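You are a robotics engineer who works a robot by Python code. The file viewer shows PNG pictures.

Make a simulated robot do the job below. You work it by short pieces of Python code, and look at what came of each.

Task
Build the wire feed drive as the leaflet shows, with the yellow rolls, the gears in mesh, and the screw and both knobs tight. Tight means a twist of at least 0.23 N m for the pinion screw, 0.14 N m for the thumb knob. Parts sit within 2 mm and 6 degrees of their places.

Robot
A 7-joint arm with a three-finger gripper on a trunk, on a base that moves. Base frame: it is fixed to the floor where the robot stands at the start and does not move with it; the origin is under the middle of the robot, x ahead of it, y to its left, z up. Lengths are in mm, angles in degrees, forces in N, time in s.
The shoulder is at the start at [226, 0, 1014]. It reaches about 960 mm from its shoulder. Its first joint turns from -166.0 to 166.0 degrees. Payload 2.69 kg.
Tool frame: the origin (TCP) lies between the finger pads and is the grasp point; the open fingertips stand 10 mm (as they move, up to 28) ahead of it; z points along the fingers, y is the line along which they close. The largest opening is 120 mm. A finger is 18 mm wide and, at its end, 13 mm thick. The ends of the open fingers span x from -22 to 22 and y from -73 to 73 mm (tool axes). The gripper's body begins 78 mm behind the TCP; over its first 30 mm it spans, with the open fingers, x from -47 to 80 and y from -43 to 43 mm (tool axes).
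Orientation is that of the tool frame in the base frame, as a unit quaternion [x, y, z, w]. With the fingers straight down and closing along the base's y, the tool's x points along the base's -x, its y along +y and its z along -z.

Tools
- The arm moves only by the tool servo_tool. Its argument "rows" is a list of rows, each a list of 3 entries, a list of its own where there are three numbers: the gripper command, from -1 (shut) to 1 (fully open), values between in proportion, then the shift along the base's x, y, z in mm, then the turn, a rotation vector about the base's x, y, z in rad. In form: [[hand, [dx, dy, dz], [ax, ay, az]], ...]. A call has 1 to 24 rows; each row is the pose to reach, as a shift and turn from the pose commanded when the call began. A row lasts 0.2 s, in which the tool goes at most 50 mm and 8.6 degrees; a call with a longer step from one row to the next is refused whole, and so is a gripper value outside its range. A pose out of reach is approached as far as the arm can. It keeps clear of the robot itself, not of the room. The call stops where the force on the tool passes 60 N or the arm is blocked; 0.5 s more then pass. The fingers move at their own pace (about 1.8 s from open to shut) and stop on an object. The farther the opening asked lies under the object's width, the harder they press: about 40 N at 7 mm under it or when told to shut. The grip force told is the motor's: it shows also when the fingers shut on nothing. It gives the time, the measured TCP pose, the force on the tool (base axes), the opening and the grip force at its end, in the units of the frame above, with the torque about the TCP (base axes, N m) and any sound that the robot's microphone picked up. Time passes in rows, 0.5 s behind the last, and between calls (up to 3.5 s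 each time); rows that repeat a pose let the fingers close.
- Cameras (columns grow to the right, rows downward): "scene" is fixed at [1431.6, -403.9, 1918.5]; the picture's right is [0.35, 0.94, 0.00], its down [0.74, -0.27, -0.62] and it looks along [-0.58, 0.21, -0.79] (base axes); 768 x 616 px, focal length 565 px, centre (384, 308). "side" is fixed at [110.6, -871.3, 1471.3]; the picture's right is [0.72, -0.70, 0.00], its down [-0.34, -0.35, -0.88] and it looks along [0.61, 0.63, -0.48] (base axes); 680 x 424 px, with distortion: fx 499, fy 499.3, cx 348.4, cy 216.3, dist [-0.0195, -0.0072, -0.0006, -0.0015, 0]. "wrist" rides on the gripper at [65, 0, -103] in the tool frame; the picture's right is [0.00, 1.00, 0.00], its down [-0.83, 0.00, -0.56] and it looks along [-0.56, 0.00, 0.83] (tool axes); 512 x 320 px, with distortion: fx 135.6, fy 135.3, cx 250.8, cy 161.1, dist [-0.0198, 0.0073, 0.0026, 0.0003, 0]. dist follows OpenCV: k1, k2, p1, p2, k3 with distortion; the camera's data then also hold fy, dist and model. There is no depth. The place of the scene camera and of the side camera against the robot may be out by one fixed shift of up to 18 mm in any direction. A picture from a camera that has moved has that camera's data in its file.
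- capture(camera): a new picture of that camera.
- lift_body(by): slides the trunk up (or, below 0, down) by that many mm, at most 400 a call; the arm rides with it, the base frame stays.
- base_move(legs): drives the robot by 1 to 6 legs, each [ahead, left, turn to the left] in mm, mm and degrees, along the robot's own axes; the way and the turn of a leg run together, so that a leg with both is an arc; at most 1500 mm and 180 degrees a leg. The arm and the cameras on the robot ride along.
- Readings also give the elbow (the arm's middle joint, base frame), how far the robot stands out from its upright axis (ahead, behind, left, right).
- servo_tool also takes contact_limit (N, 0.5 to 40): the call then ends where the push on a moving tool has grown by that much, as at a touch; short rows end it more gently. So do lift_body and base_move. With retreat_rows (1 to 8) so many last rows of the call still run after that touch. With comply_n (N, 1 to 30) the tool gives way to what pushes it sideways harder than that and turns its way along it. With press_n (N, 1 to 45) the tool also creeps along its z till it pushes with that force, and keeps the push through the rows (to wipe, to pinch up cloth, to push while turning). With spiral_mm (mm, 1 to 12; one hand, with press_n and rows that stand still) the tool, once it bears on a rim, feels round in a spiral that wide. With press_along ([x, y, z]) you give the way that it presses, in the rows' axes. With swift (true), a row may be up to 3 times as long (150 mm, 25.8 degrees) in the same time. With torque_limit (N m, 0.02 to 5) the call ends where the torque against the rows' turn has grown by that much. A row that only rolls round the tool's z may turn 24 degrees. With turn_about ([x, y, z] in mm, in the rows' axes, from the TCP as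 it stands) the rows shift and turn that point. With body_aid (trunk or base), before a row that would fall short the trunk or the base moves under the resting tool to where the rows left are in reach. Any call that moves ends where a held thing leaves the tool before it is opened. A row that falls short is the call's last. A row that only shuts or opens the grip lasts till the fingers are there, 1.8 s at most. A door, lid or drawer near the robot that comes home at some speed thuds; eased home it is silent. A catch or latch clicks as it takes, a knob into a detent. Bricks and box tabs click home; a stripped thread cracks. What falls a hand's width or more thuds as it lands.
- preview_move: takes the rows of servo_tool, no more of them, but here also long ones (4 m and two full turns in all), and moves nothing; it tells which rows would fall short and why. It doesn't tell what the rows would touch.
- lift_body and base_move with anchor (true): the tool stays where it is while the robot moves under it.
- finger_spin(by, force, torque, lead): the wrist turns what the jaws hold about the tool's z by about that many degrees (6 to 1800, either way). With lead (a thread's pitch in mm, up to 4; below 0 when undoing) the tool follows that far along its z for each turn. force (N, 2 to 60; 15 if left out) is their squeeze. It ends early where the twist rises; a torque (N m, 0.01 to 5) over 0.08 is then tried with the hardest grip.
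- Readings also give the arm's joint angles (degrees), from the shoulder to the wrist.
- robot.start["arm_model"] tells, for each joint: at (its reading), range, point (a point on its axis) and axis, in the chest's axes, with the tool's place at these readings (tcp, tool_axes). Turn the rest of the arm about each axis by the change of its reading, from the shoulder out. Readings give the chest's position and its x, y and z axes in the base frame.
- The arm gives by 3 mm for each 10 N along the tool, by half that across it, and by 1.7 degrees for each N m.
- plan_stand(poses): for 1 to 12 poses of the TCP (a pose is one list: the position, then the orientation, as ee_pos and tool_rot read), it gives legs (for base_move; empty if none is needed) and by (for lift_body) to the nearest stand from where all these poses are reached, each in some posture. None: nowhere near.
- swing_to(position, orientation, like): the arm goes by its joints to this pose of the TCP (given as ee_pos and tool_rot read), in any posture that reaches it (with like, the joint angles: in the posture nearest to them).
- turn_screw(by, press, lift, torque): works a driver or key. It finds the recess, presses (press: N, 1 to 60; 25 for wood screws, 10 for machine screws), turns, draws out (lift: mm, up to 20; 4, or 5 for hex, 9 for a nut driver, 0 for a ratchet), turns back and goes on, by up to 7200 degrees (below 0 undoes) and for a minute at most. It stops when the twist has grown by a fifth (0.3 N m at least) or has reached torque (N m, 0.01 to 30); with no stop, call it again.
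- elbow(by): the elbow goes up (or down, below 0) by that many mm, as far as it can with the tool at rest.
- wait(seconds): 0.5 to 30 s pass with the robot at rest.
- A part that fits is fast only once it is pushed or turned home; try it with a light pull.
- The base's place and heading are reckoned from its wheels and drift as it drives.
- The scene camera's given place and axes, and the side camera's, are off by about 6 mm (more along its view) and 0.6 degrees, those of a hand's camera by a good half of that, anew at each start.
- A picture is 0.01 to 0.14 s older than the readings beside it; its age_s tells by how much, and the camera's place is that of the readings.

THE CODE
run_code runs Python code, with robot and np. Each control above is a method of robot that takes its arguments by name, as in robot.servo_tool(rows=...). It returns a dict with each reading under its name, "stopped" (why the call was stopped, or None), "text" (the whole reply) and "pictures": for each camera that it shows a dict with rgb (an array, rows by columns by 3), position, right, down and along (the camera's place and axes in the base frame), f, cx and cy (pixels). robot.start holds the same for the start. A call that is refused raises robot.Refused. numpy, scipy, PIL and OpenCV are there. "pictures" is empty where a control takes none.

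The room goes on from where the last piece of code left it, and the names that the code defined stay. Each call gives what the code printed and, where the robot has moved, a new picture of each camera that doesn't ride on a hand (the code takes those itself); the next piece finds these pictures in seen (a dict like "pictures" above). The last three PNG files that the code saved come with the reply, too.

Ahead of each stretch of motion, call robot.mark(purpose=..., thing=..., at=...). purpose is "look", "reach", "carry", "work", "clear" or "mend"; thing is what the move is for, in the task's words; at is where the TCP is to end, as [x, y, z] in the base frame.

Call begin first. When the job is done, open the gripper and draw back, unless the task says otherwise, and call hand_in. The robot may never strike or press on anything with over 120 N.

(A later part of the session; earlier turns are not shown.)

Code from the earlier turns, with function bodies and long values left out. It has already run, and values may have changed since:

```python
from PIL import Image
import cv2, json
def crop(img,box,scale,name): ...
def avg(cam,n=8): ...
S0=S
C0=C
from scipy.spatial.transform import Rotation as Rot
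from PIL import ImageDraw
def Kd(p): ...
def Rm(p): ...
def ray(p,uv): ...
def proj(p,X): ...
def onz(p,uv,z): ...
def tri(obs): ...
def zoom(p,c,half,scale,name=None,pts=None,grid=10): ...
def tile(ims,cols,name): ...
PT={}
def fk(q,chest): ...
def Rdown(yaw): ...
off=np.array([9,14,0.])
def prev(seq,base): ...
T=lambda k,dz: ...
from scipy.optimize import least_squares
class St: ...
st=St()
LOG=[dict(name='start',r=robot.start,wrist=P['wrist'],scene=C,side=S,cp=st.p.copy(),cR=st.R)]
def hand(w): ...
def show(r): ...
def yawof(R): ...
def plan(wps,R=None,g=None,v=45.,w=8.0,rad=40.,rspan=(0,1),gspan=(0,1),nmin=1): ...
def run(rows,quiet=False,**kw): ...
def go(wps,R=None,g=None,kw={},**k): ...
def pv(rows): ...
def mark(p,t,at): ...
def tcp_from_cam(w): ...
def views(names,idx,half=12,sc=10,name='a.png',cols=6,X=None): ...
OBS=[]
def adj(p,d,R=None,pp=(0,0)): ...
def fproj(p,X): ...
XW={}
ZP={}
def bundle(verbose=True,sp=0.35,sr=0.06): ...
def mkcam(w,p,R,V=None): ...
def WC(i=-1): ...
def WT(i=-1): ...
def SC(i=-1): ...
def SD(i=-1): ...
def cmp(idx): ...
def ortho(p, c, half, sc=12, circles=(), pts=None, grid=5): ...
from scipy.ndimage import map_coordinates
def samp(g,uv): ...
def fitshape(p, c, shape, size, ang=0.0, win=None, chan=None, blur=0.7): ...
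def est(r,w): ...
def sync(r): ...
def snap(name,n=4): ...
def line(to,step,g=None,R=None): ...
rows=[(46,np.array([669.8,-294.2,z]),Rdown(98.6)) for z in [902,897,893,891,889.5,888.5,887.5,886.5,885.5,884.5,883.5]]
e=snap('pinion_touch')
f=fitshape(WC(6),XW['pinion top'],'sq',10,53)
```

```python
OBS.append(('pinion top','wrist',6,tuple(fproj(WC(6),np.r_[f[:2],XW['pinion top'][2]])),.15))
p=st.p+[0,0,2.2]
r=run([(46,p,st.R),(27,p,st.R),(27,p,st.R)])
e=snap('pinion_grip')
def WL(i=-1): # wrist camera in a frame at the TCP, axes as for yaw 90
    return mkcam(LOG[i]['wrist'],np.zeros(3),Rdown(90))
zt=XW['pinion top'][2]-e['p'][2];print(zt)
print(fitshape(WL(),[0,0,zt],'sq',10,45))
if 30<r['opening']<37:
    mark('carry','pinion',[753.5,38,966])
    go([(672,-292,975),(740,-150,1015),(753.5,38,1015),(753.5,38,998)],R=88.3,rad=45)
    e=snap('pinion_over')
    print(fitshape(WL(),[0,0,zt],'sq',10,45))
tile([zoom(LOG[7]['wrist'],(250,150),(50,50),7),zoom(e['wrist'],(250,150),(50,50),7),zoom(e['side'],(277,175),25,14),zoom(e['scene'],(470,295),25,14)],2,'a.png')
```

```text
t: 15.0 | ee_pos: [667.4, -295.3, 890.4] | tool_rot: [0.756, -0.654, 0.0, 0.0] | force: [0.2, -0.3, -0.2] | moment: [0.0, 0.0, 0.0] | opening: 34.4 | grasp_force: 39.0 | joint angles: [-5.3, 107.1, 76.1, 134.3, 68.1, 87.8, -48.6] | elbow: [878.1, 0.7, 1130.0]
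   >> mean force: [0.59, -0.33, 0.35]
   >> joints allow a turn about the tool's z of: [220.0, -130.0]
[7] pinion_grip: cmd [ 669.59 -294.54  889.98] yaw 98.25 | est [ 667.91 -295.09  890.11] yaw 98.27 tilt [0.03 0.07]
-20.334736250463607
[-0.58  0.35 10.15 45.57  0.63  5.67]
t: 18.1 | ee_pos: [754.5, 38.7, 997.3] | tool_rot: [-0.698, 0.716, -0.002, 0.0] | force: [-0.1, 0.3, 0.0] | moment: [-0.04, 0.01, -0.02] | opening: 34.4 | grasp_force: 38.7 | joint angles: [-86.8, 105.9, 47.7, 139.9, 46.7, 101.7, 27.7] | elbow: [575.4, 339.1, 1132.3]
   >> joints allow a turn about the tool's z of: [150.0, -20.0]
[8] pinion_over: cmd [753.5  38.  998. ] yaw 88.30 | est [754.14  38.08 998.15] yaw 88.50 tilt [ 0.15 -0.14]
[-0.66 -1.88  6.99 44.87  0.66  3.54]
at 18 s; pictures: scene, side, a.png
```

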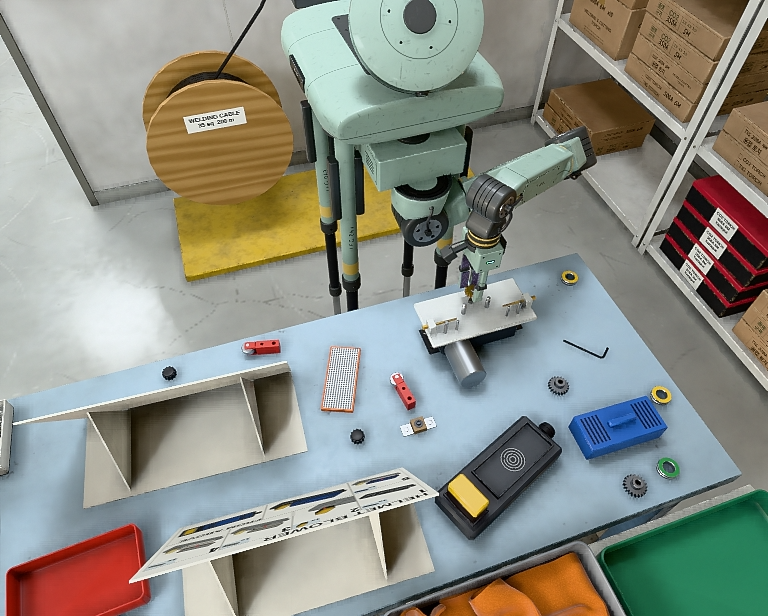

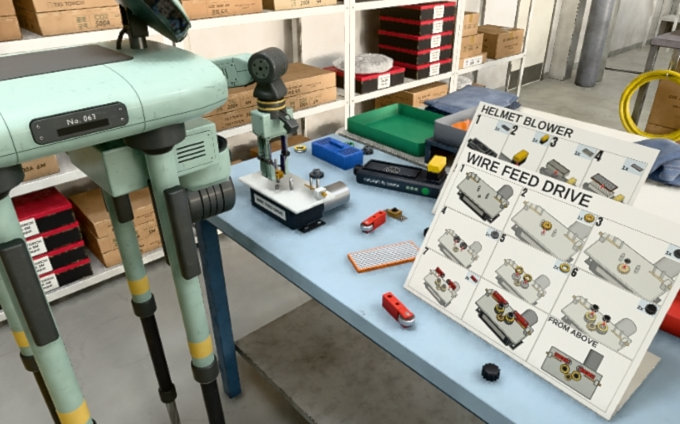

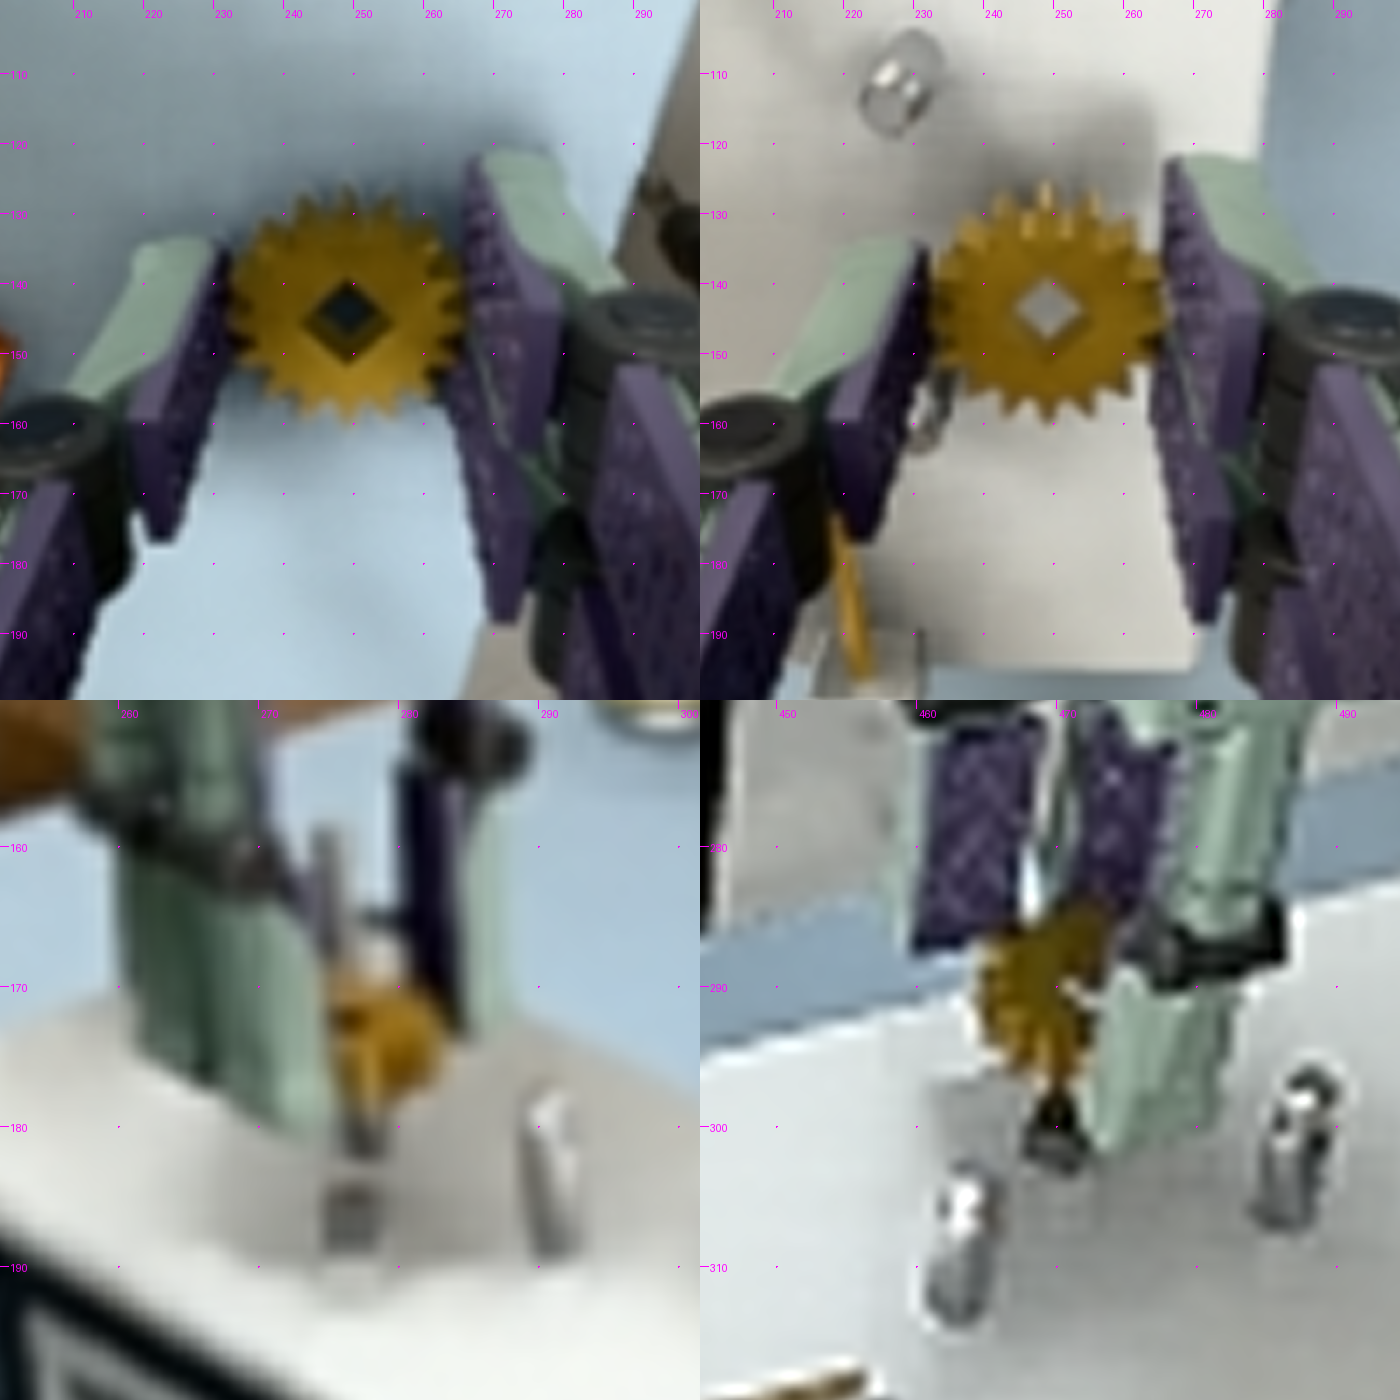

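```python
rows=[(27,np.array([753.8,38.0,z]),Rdown(87.8)) for z in [993,988,983,979,977,975.5,974,972.5,971,969.5,968,966.5,965,963.5,962]]
r=run(rows,contact_limit=5)
e=snap('pinion_down');cmp([len(LOG)-1])
def tri3(e,c,name='a.png'):
    i=LOG.index(e) if False else [k for k,x in enumerate(LOG) if x is e][0]
    tile([zoom(e['wrist'],(250,145),(50,50),5),zoom(e['side'],fproj(SD(i),np.array(c,float)),25,10),zoom(e['scene'],fproj(SC(i),np.array(c,float)),25,10)],3,name)
tri3(e,XW['shaft top'])
```

```text
(synced)
t: 21.7 | ee_pos: [754.5, 38.6, 965.1] | tool_rot: [-0.694, 0.72, -0.001, 0.0] | force: [0.6, -0.4, 0.0] | moment: [0.07, 0.01, 0.06] | opening: 34.4 | grasp_force: 38.8 | joint angles: [-87.0, 103.3, 51.9, 143.8, 51.0, 99.5, 27.3] | elbow: [578.6, 346.6, 1116.3]
   >> joints allow a turn about the tool's z of: [150.0, -30.0]
   >> stopped in row 15: the force on the tool changed by as much as was asked; the commanded pose now lies on the row's line, as far along as the tool got
   STOPPED stopped in row 15: the force on the tool changed by as much as was asked; the commanded pose now lies on the row's line, as far along as the tool got
[9] pinion_down: cmd [753.76  38.32 965.44] yaw 87.95 | est [753.76  38.32 965.44] yaw 87.95 tilt [ 0.08 -0.1 ]
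9 cmd [753.76  38.32 965.44] ee [ 0.74  0.28 -0.34] cam [-0.56 -0.16  0.73] fk [-0.73 -0.62 -0.98] chest [432.7, -1.0, 1013.3] 22.0 [304.9, -0.2, 0.0] yaw 87.95 87.89 88.28
at 22 s; pictures: scene, side, a.png
```

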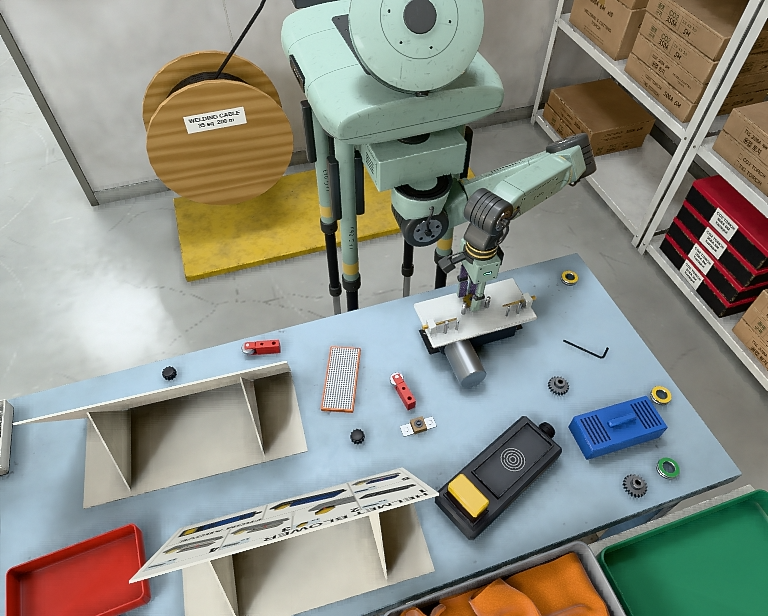

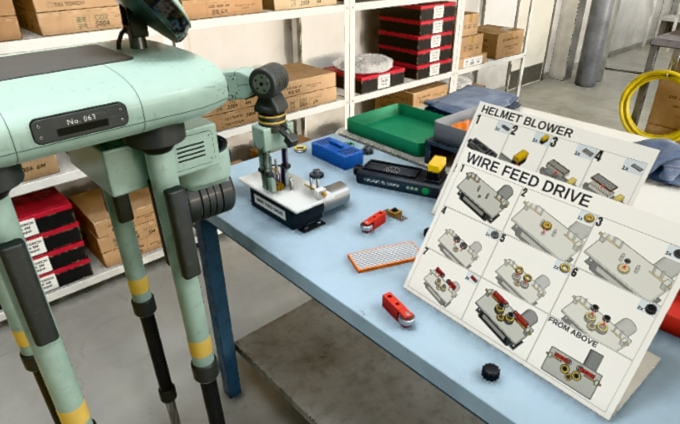

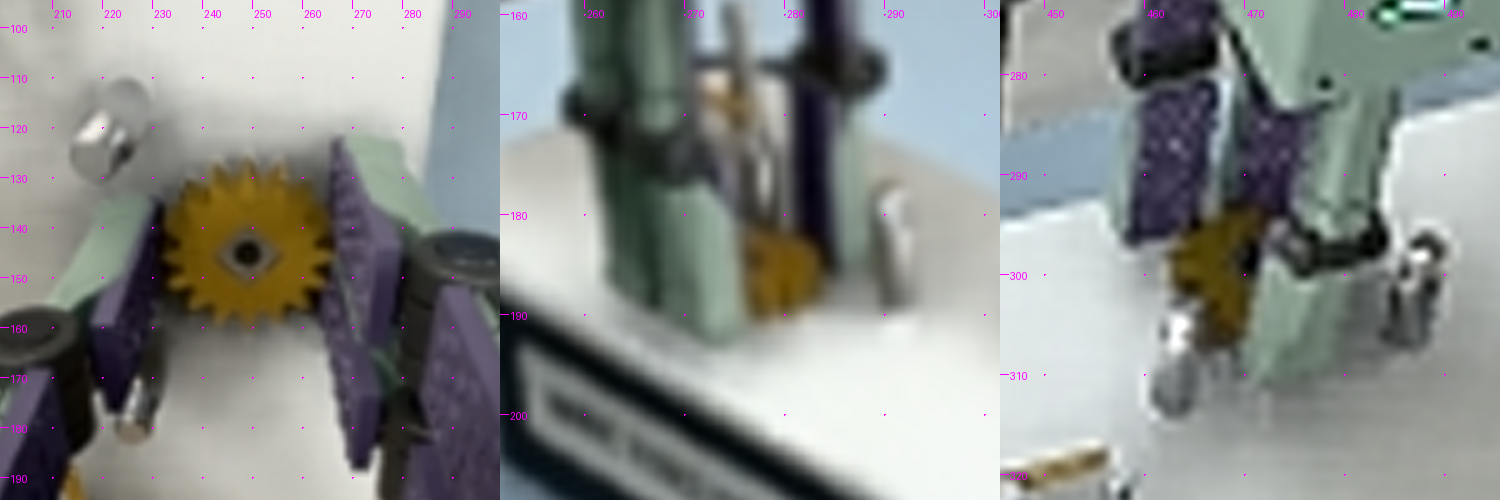

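```python
bundle(['wrist','pinion top','shaft top','screw top'],sp=0.45)
mark('clear','pinion',st.p+[0,0,50])
r=run([(43,st.p,st.R)],quiet=True)
e=snap('pinion_rel')
mark('reach','screw',XW['screw top']+[0,0,24])
sx,sy,sz=XW['screw top']
go([st.p+[0,0,55],(sx-30,sy+40,1020),(sx,sy+8,950)],R=90,g=30,gspan=(0.3,1),rad=25)
e=snap('screw_over')
tile([zoom(LOG[-2]['wrist'],(250,145),(35,35),10),zoom(e['wrist'],fproj(WC(),XW['screw top']),35,10),zoom(e['side'],(394,208),25,14),zoom(e['scene'],(418,420),25,14)],2,'a.png')
```

```text
wrist [-1.75  2.08 -0.16  0.32  0.12 -0.32] +- [0.43 0.43 0.9  0.16 0.16 0.12]
('X', 'pinion top') [ 669.26 -294.4   869.37] +- [0.34 0.61 1.22]
('X', 'screw top') [ 962.71 -166.84  880.44] +- [1.31 1.27 1.61]
('X', 'shaft top') [753.47  38.2  945.23] +- [0.41 0.61 1.08]
chi2 128.9571916366213 dof 148
  big ('pad', -1, -9, 1, 120.2, 'wrist', 3) [0.01 1.49]
  big ('pad', 1, -22, 1, 120.2, 'wrist', 3) [-0.19  1.27]
  big ('pad', -1, -9, 1, 60.6, 'wrist', 3) [0.84 1.34]
[10] pinion_rel: cmd [753.76  38.32 965.44] yaw 87.95 | est [753.73  38.34 965.47] yaw 87.95 tilt [ 0.08 -0.1 ]
t: 24.8 | ee_pos: [962.6, -162.0, 951.3] | tool_rot: [-0.706, 0.708, 0.0, 0.001] | force: [0.3, -0.2, -0.3] | moment: [-0.01, 0.01, 0.0] | opening: 30.2 | grasp_force: 0.2 | joint angles: [-35.7, 108.9, 78.2, 106.0, 68.5, 95.5, 17.0] | elbow: [827.1, 172.3, 1139.3]
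   >> joints allow a turn about the tool's z of: [160.0, -190.0]
[11] screw_over: cmd [ 962.71 -158.84  950.  ] yaw 90.00 | est [ 962.91 -160.35  950.4 ] yaw 89.93 tilt [0.05 0.03]
at 25 s; pictures: scene, side, a.png
```

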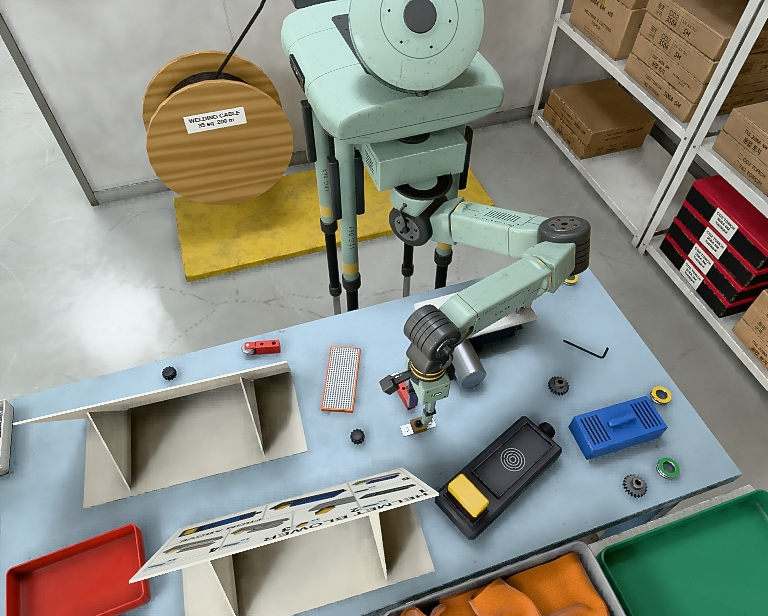

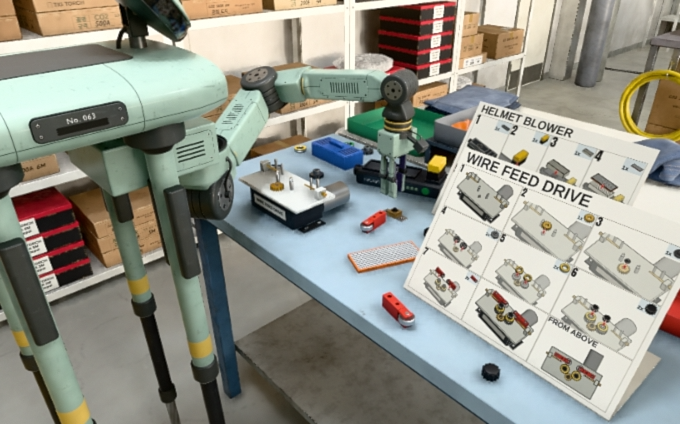

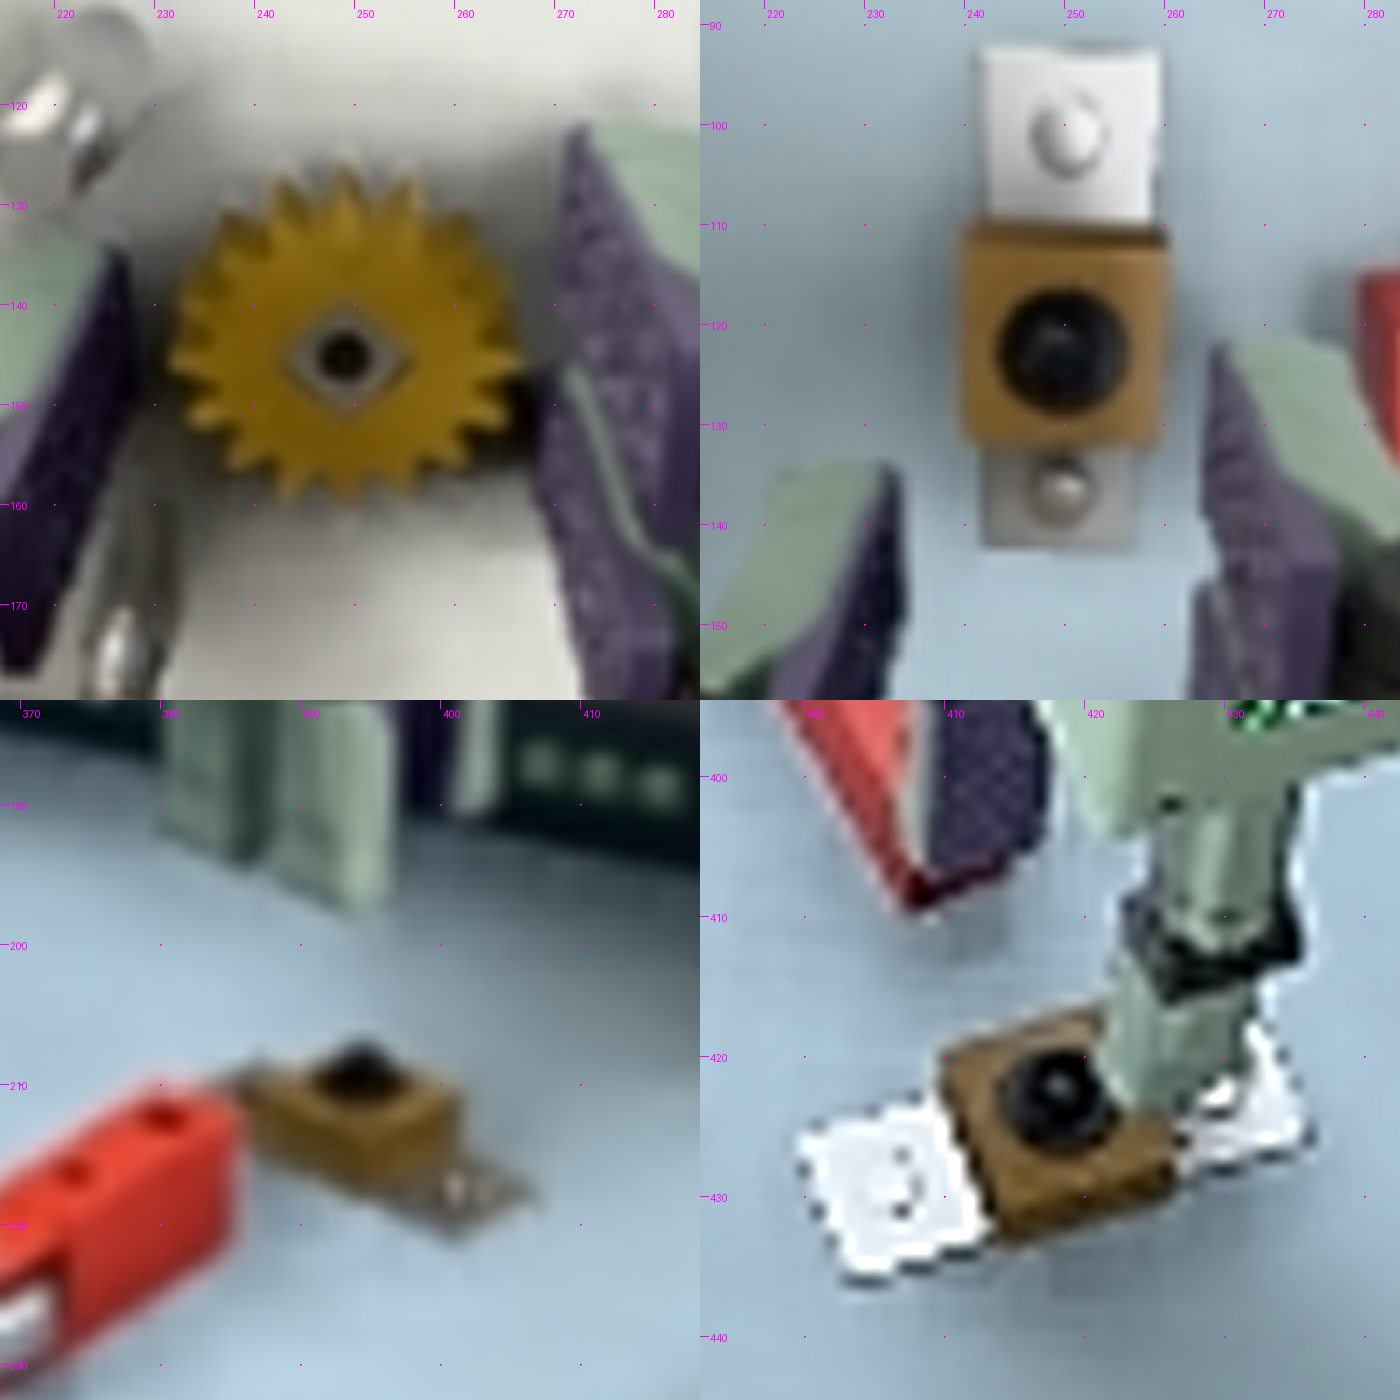

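```python
f=fitshape(WC(10),XW['shaft top'],'disc',5,win=2);print(f)
OBS.append(('shaft top','wrist',10,tuple(fproj(WC(10),np.r_[f[:2],XW['shaft top'][2]])),.15))
ZP['pinion top']=(870,0.4);ZP['shaft top']=(945.0,0.6)
for k,sc_,wr in [('blkA',(409.2,419.7),(260.6,112.3)),('blkB',(422.2,415.9),(259.6,132)),('blkC',(426.6,427.3),(239.6,131.6)),('blkD',(413.7,431.2),(239.6,111.4))]:
    PT[k]=tri([(SC(0),sc_),(WC(11),wr)])[0]+off;OBS+= [(k,'scene',0,sc_,.4),(k,'wrist',11,wr,.4)]
OBS+=[('blkB','side',0,(385.5,210),.5),('blkD','side',0,(401.5,210.8),.5),('blkA','side',0,(394.5,213.4),.5)]
bundle(['wrist','pinion top','shaft top','screw top','blkA','blkB','blkC','blkD',11],sp=0.45)
zb=np.mean([XW[k][2] for k in ['blkA','blkB','blkC','blkD']]);print('block top',zb)
fw=fitshape(WC(11),[sx,sy,zb+1],'disc',17,chan=[1,0,0]);print(fw)
go([(fw[0],fw[1],915)],R=90,g=24)
e=snap('screw_near')
fw2=fitshape(WC(),[sx,sy,zb+1],'disc',17,chan=[1,0,0]);print(fw2)
def bright(p,g=0.45):
    q=dict(p);q['rgb']=(255*(p['rgb']/255.)**g).astype(np.uint8);return q
w=avg('wrist',16)
tile([zoom(bright(w),fproj(WC(),XW['screw top']),25,14),zoom(bright(LOG[4]['wrist']),(86,190),14,25),zoom(bright(S0),(394,210),12,28),zoom(bright(e['side']),(394,208),17,20)],2,'a.png')
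```

```text
[753.37  38.23   5.26   0.     0.63   3.04]
wrist [-1.78  2.13 -0.25  0.36  0.12 -0.32] +- [0.41 0.41 0.62 0.16 0.15 0.11]
('f', 11) [ 0.01 -0.15 -0.05 -0.    0.   -0.  ] +- [0.39 0.4  0.44 0.06 0.06 0.06]
('X', 'blkA') [ 948.61 -179.97  875.16] +- [0.62 0.75 1.58]
('X', 'blkB') [ 948.56 -151.94  872.85] +- [0.67 0.9  1.71]
('X', 'blkC') [ 976.4  -153.68  875.21] +- [0.64 1.01 2.21]
('X', 'blkD') [ 975.25 -180.55  873.65] +- [0.6  0.76 1.52]
('X', 'pinion top') [ 669.3  -294.56  869.88] +- [0.33 0.46 0.38]
('X', 'screw top') [ 962.87 -166.69  880.7 ] +- [1.25 1.18 1.34]
('X', 'shaft top') [753.44  38.21 945.22] +- [0.33 0.49 0.5 ]
chi2 139.01311057286568 dof 162
  big ('pad', -1, -9, 1, 120.2, 'wrist', 3) [0.   1.43]
  big ('pad', 1, -22, 1, 120.2, 'wrist', 3) [-0.2  1.3]
  big ('pad', -1, -9, 1, 60.6, 'wrist', 3) [0.82 1.32]
block top 874.2155354378949
[ 962.57 -166.13   17.35    0.      1.15    6.61]
t: 25.7 | ee_pos: [960.3, -167.4, 913.9] | tool_rot: [-0.706, 0.708, 0.0, 0.001] | force: [0.0, -0.4, -0.4] | moment: [-0.01, 0.01, 0.01] | opening: 24.5 | grasp_force: 0.1 | joint angles: [-35.1, 106.7, 81.5, 108.5, 71.5, 92.5, 15.3] | elbow: [834.1, 167.9, 1125.2]
   >> joints allow a turn about the tool's z of: [160.0, -190.0]
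[12] screw_near: cmd [ 962.57 -166.13  915.  ] yaw 90.00 | est [ 960.55 -166.55  914.45] yaw 89.88 tilt [0.04 0.08]
[ 962.26 -165.87   17.6     0.      0.8     6.26]
at 26 s; pictures: scene, side, a.png
```

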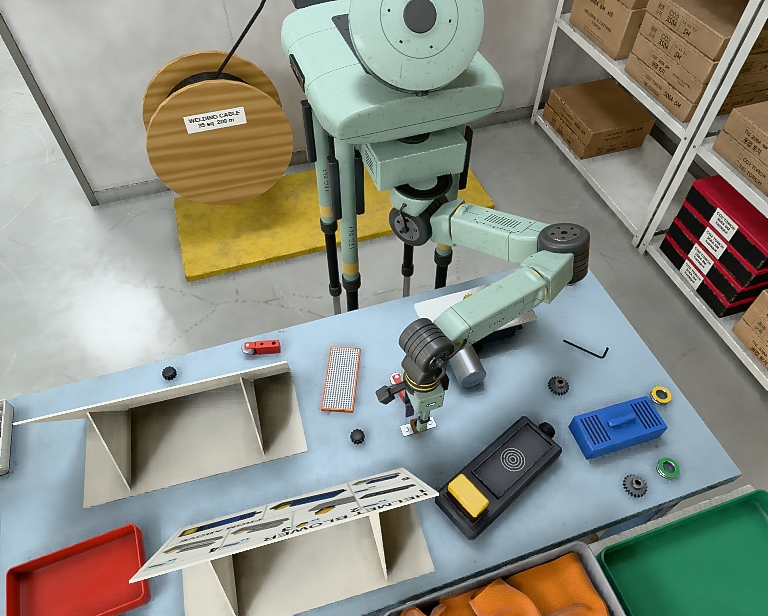

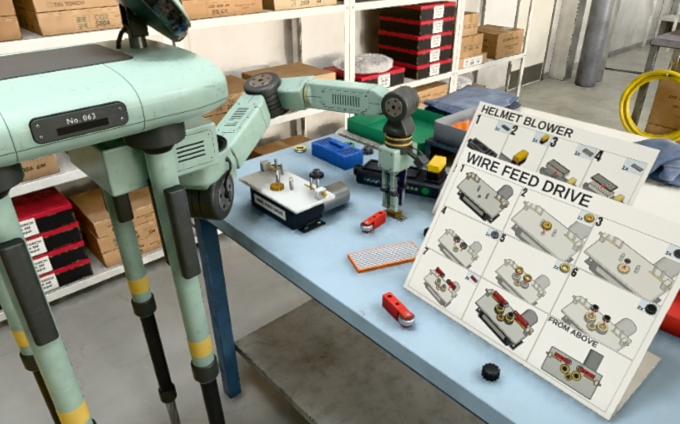

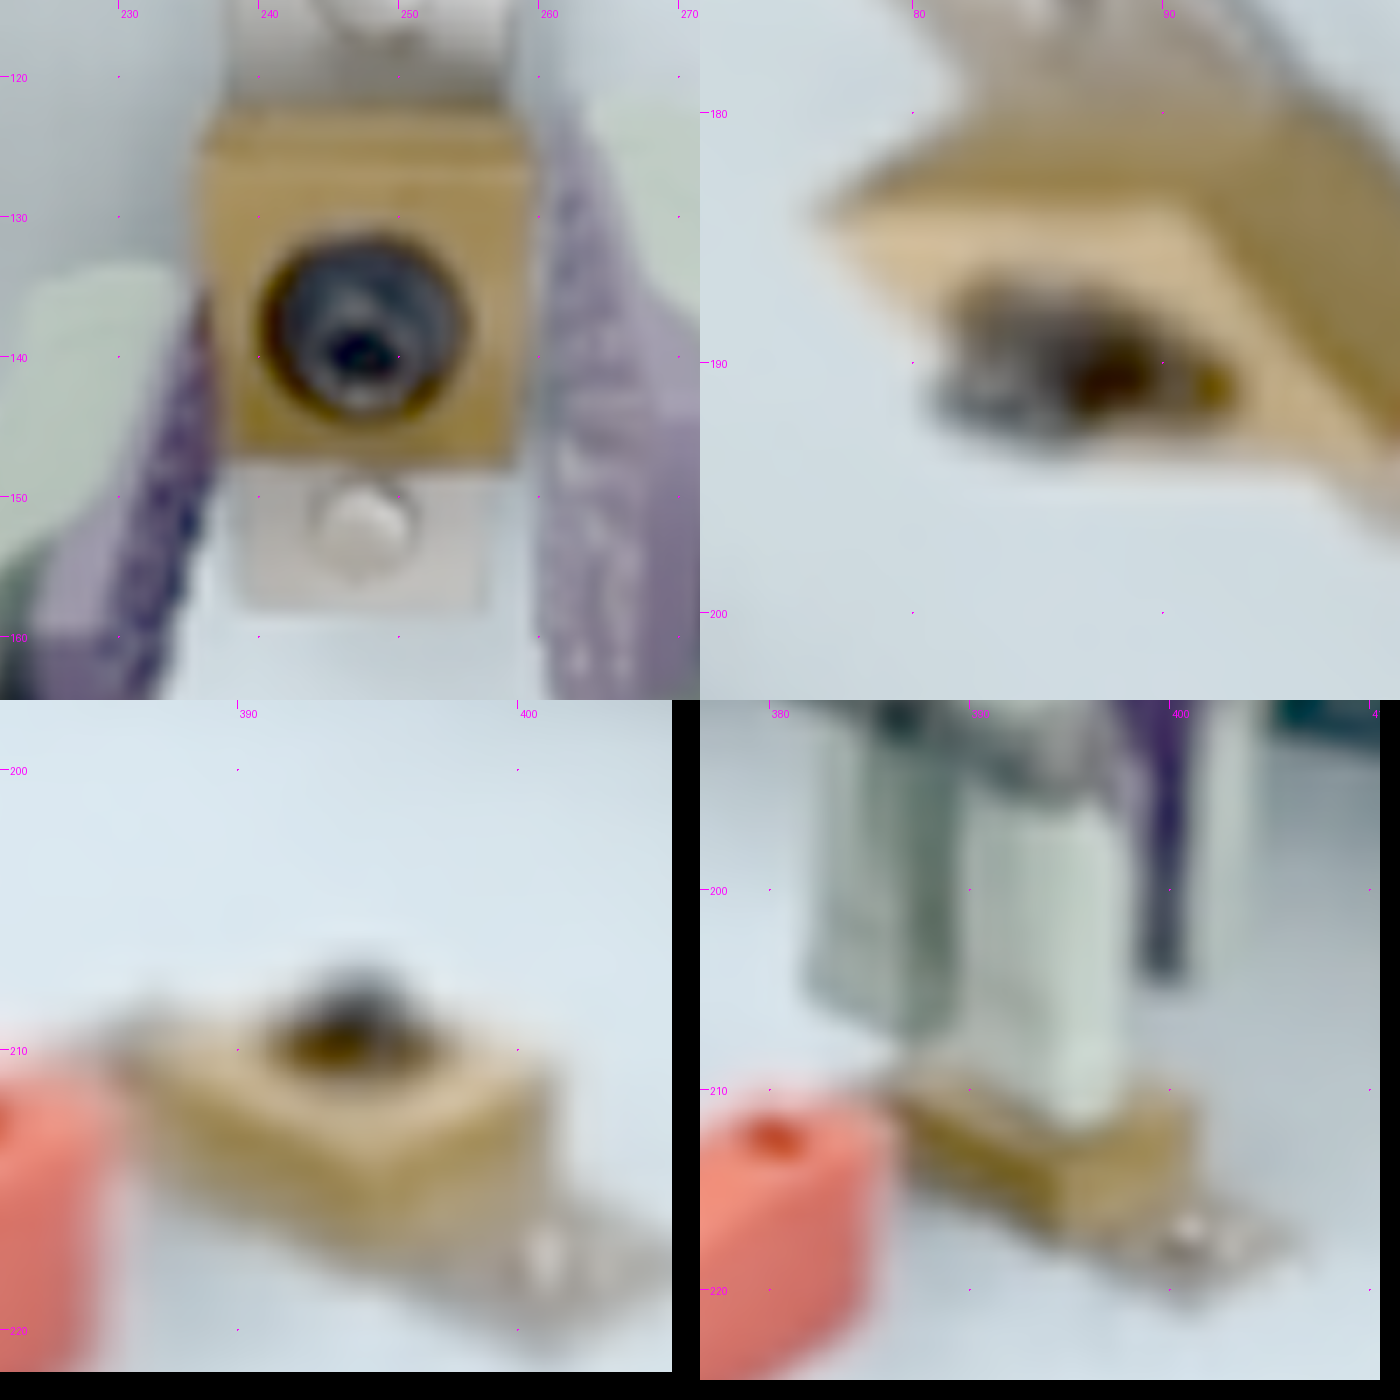

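```python
LOG[12]['wrist']['rgb']=w['rgb']
for z in [879,880,881,882,883]:
    print(z,fitshape(bright(WC(12)),[962.3,-166,z],'disc',5,win=1.6), onz(WC(4),(83.6,191.7),z),onz(SC(11),(418.2,422.2),z))
tile([ortho(bright(WC(12)),[962.3,-165.9,881.5],12,28,circles=[2.5,5]),ortho(bright(WC(4)),[962.3,-165.9,881.5],12,28,circles=[2.5,5]),ortho(bright(WC(12)),[962.3,-165.9,875],12,28,circles=[5,9]),ortho(SC(0),[910,258,862.5],56,6,grid=10)],2,'a.png')
# key width from integrated darkness
A=onz(SC(0),(566,341),862.5);B=onz(SC(0),(598,356),862.5);d=(B-A)/np.linalg.norm(B-A);n=np.array([-d[1],d[0],0])
s=np.linspace(-10,10,41);t=np.linspace(0.1,0.9,60)
X=A+(B-A)*t[:,None,None]+n*s[None,:,None]
print(samp(C0['rgb'].mean(2),fproj(SC(0),X)).mean(0))
```

```text
879 [ 963.43 -165.57  153.25   -0.      7.03    9.91] [ 966.1  -164.54  879.  ] [ 962.15 -166.55  879.  ]
880 [ 963.36 -166.04  151.25    0.      7.13    0.  ] [ 964.3  -165.62  880.  ] [ 962.6  -166.78  880.  ]
881 [ 963.37 -166.53  243.17   -0.      6.79    0.  ] [ 962.5  -166.71  881.  ] [ 963.04 -167.01  881.  ]
882 [ 960.93 -166.52  209.42   -0.     -6.12    0.  ] [ 960.7  -167.79  882.  ] [ 963.49 -167.24  882.  ]
883 [ 961.94 -167.16    4.07    0.      0.04   11.43] [ 958.9  -168.88  883.  ] [ 963.93 -167.47  883.  ]
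[176.19 176.32 176.84 177.8  179.2  181.04 182.84 183.87 182.79 177.92 167.56 151.17 129.71 105.27  80.83  59.16  41.76  29.8   23.34  22.27  26.16
  35.23  49.64  69.62  94.09 120.27 145.17 165.99 180.8  189.96 193.69 193.66 191.69 189.17 186.74 184.82 183.49 182.69 182.21 181.97 181.9 ]
at 26 s; pictures: a.png
```

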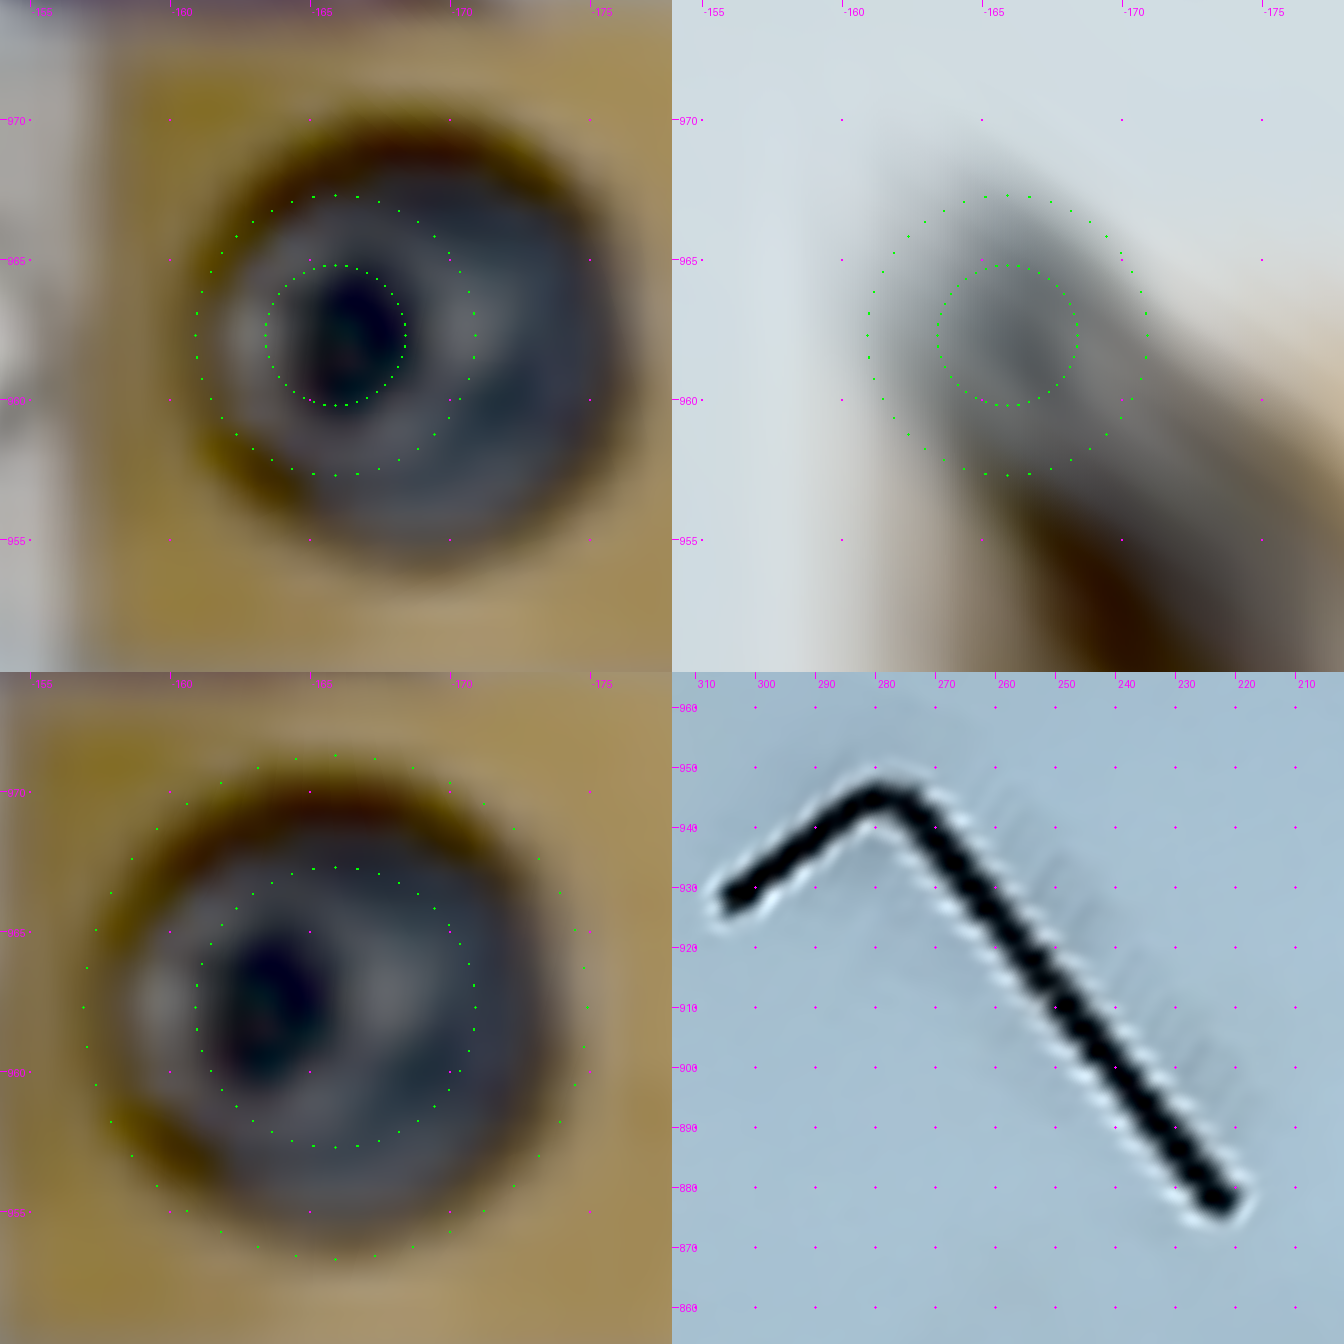

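```python
rows=[(16,np.array([962.9,-166.1,z]),Rdown(90)) for z in [913,910,907,905,903.5,902.5,901.5,900.5,899.5,898.5,897.5]]
r=run(rows,contact_limit=3)
e=snap('screw_touch')
print(fitshape(WC(),[sx,sy,zb+1],'disc',17,chan=[1,0,0]))
tile([zoom(bright(e['wrist']),(249,145),25,14),ortho(bright(WL()),[0,0,881-e['p'][2]],12,28,circles=[2.5,5])],2,'a.png')
```

```text
(synced)
t: 28.0 | ee_pos: [963.1, -168.9, 903.5] | tool_rot: [-0.706, 0.708, 0.0, 0.001] | force: [0.9, -0.4, -0.3] | moment: [0.0, -0.01, 0.03] | opening: 16.5 | grasp_force: 0.6 | joint angles: [-35.1, 105.8, 82.7, 108.7, 72.7, 91.6, 15.4] | elbow: [837.0, 174.4, 1118.1]
   >> joints allow a turn about the tool's z of: [160.0, -190.0]
   >> stopped in row 9: the force on the tool changed by as much as was asked; the commanded pose now lies on the row's line, as far along as the tool got
   STOPPED stopped in row 9: the force on the tool changed by as much as was asked; the commanded pose now lies on the row's line, as far along as the tool got
[13] screw_touch: cmd [ 963.44 -166.16  902.63] yaw 89.88 | est [ 963.44 -166.16  902.63] yaw 89.88 tilt [0.09 0.03]
[ 963.05 -165.59   17.71    0.      0.88    9.09]
at 28 s; pictures: scene, side, a.png
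```

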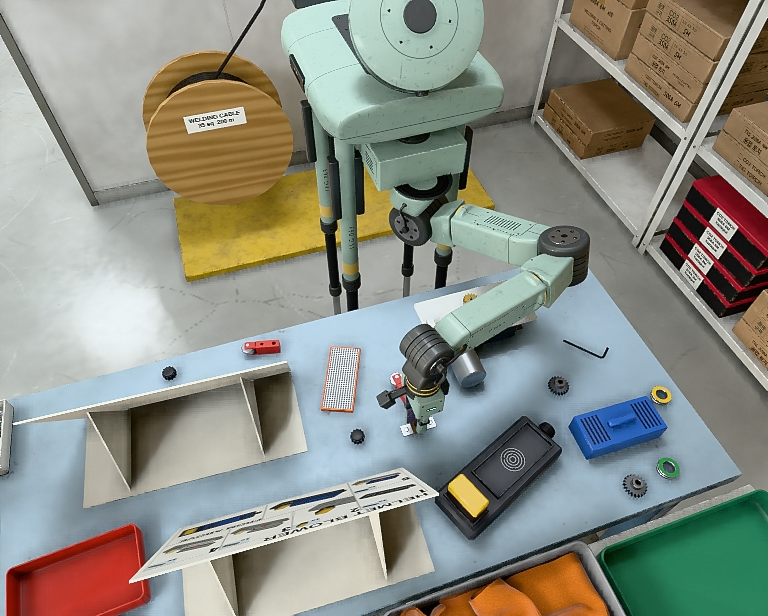

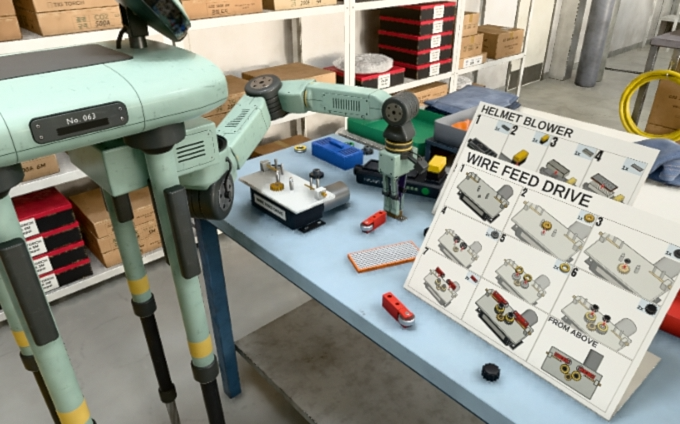

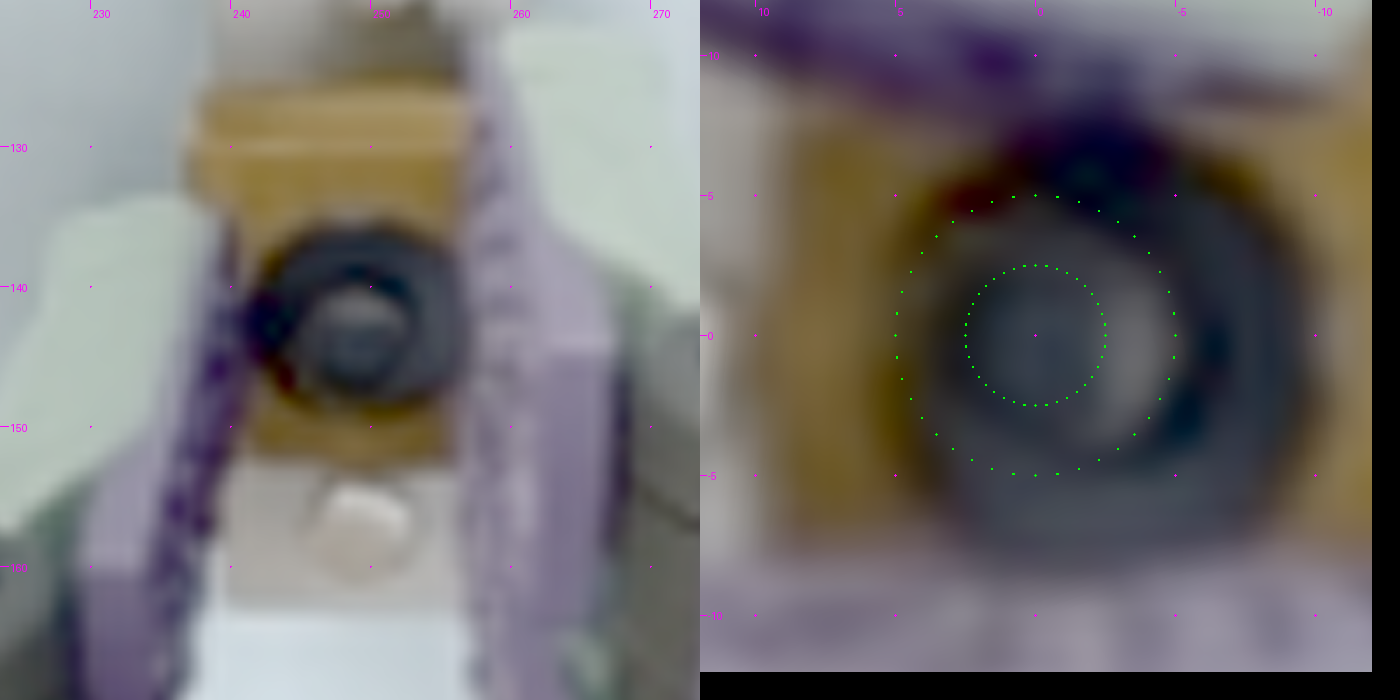

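```python
p=st.p+[0,0,1.0]
r=run([(16,p,st.R),(4,p,st.R),(4,p,st.R)])
e=snap('screw_grip')
tile([zoom(bright(e['wrist']),(249,145),25,14),ortho(bright(WL()),[0,0,881-e['p'][2]],12,28,circles=[2.5,5])],2,'a.png')
```

```text
t: 28.9 | ee_pos: [963.6, -167.1, 904.6] | tool_rot: [-0.706, 0.708, 0.0, 0.001] | force: [-0.1, 0.6, -0.2] | moment: [0.01, 0.01, 0.01] | opening: 6.8 | grasp_force: 15.9 | joint angles: [-35.1, 105.9, 82.6, 108.7, 72.6, 91.7, 15.4] | elbow: [834.0, 171.5, 1119.3]
   >> mean force: [-0.25, -0.18, 0.09]
   >> joints allow a turn about the tool's z of: [160.0, -190.0]
[14] screw_grip: cmd [ 963.44 -166.16  903.63] yaw 89.88 | est [ 963.19 -165.68  904.06] yaw 89.86 tilt [0.01 0.03]
at 29 s; pictures: scene, side, a.png
```

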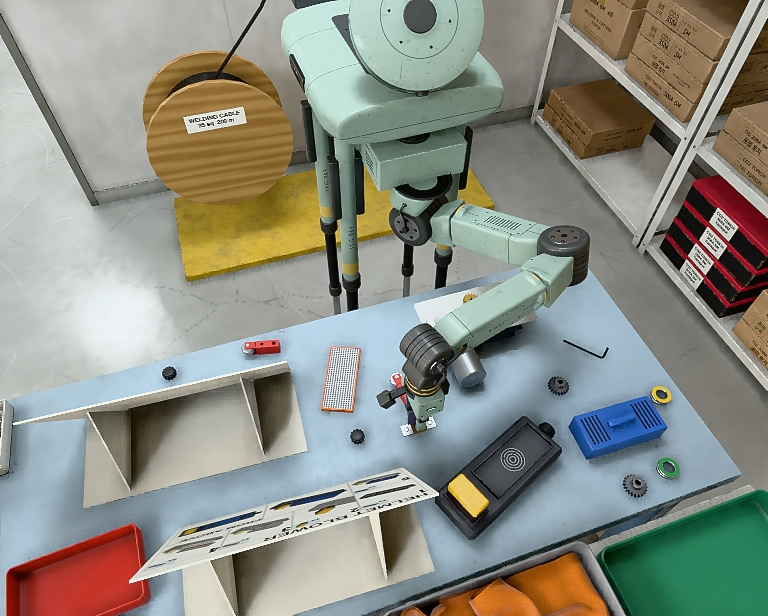

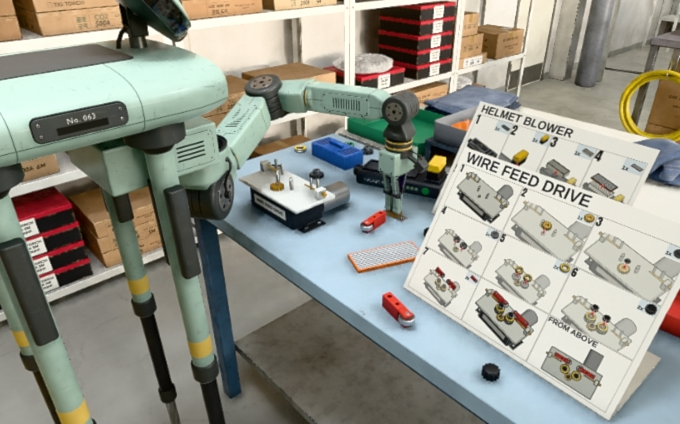

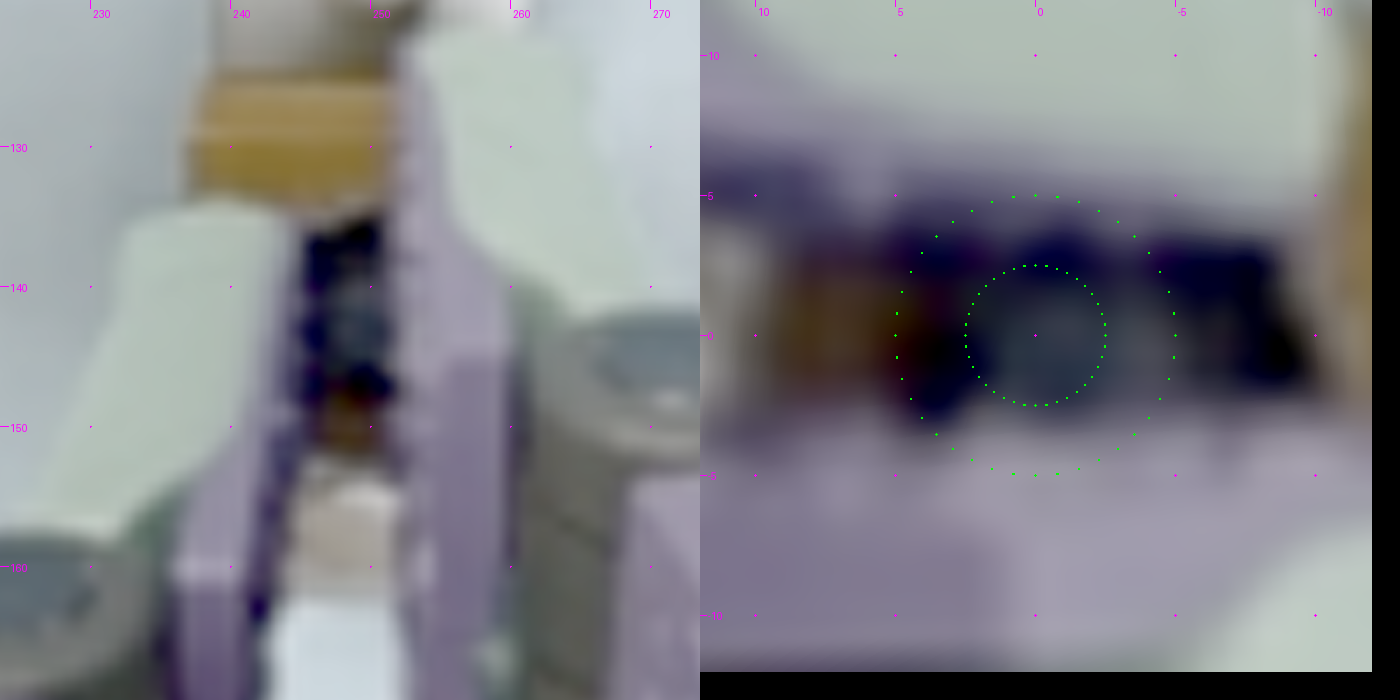

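```python
mark('carry','screw',[754.7,38.2,984])
go([st.p+[0,0,28]],v=8)
e=snap('screw_up',12)
c=e['p']-[0,0,32]
tile([zoom(bright(e['wrist'],.6),(249,140),20,14),zoom(e['side'],fproj(SD(),c),20,14),zoom(e['scene'],fproj(SC(),c),20,14)],3,'a.png')
```

```text
t: 30.2 | ee_pos: [962.1, -167.6, 931.5] | tool_rot: [-0.706, 0.708, 0.0, 0.001] | force: [-0.6, -0.3, 0.3] | moment: [0.01, 0.0, -0.03] | opening: 5.0 | grasp_force: 35.4 | joint angles: [-34.9, 107.8, 80.2, 107.1, 70.1, 93.8, 15.9] | elbow: [833.5, 170.5, 1128.4]
   >> joints allow a turn about the tool's z of: [160.0, -190.0]
[15] screw_up: cmd [ 963.44 -166.16  931.63] yaw 89.88 | est [ 962.22 -166.37  931.04] yaw 89.85 tilt [0.02 0.02]
at 30 s; pictures: scene, side, a.png
```

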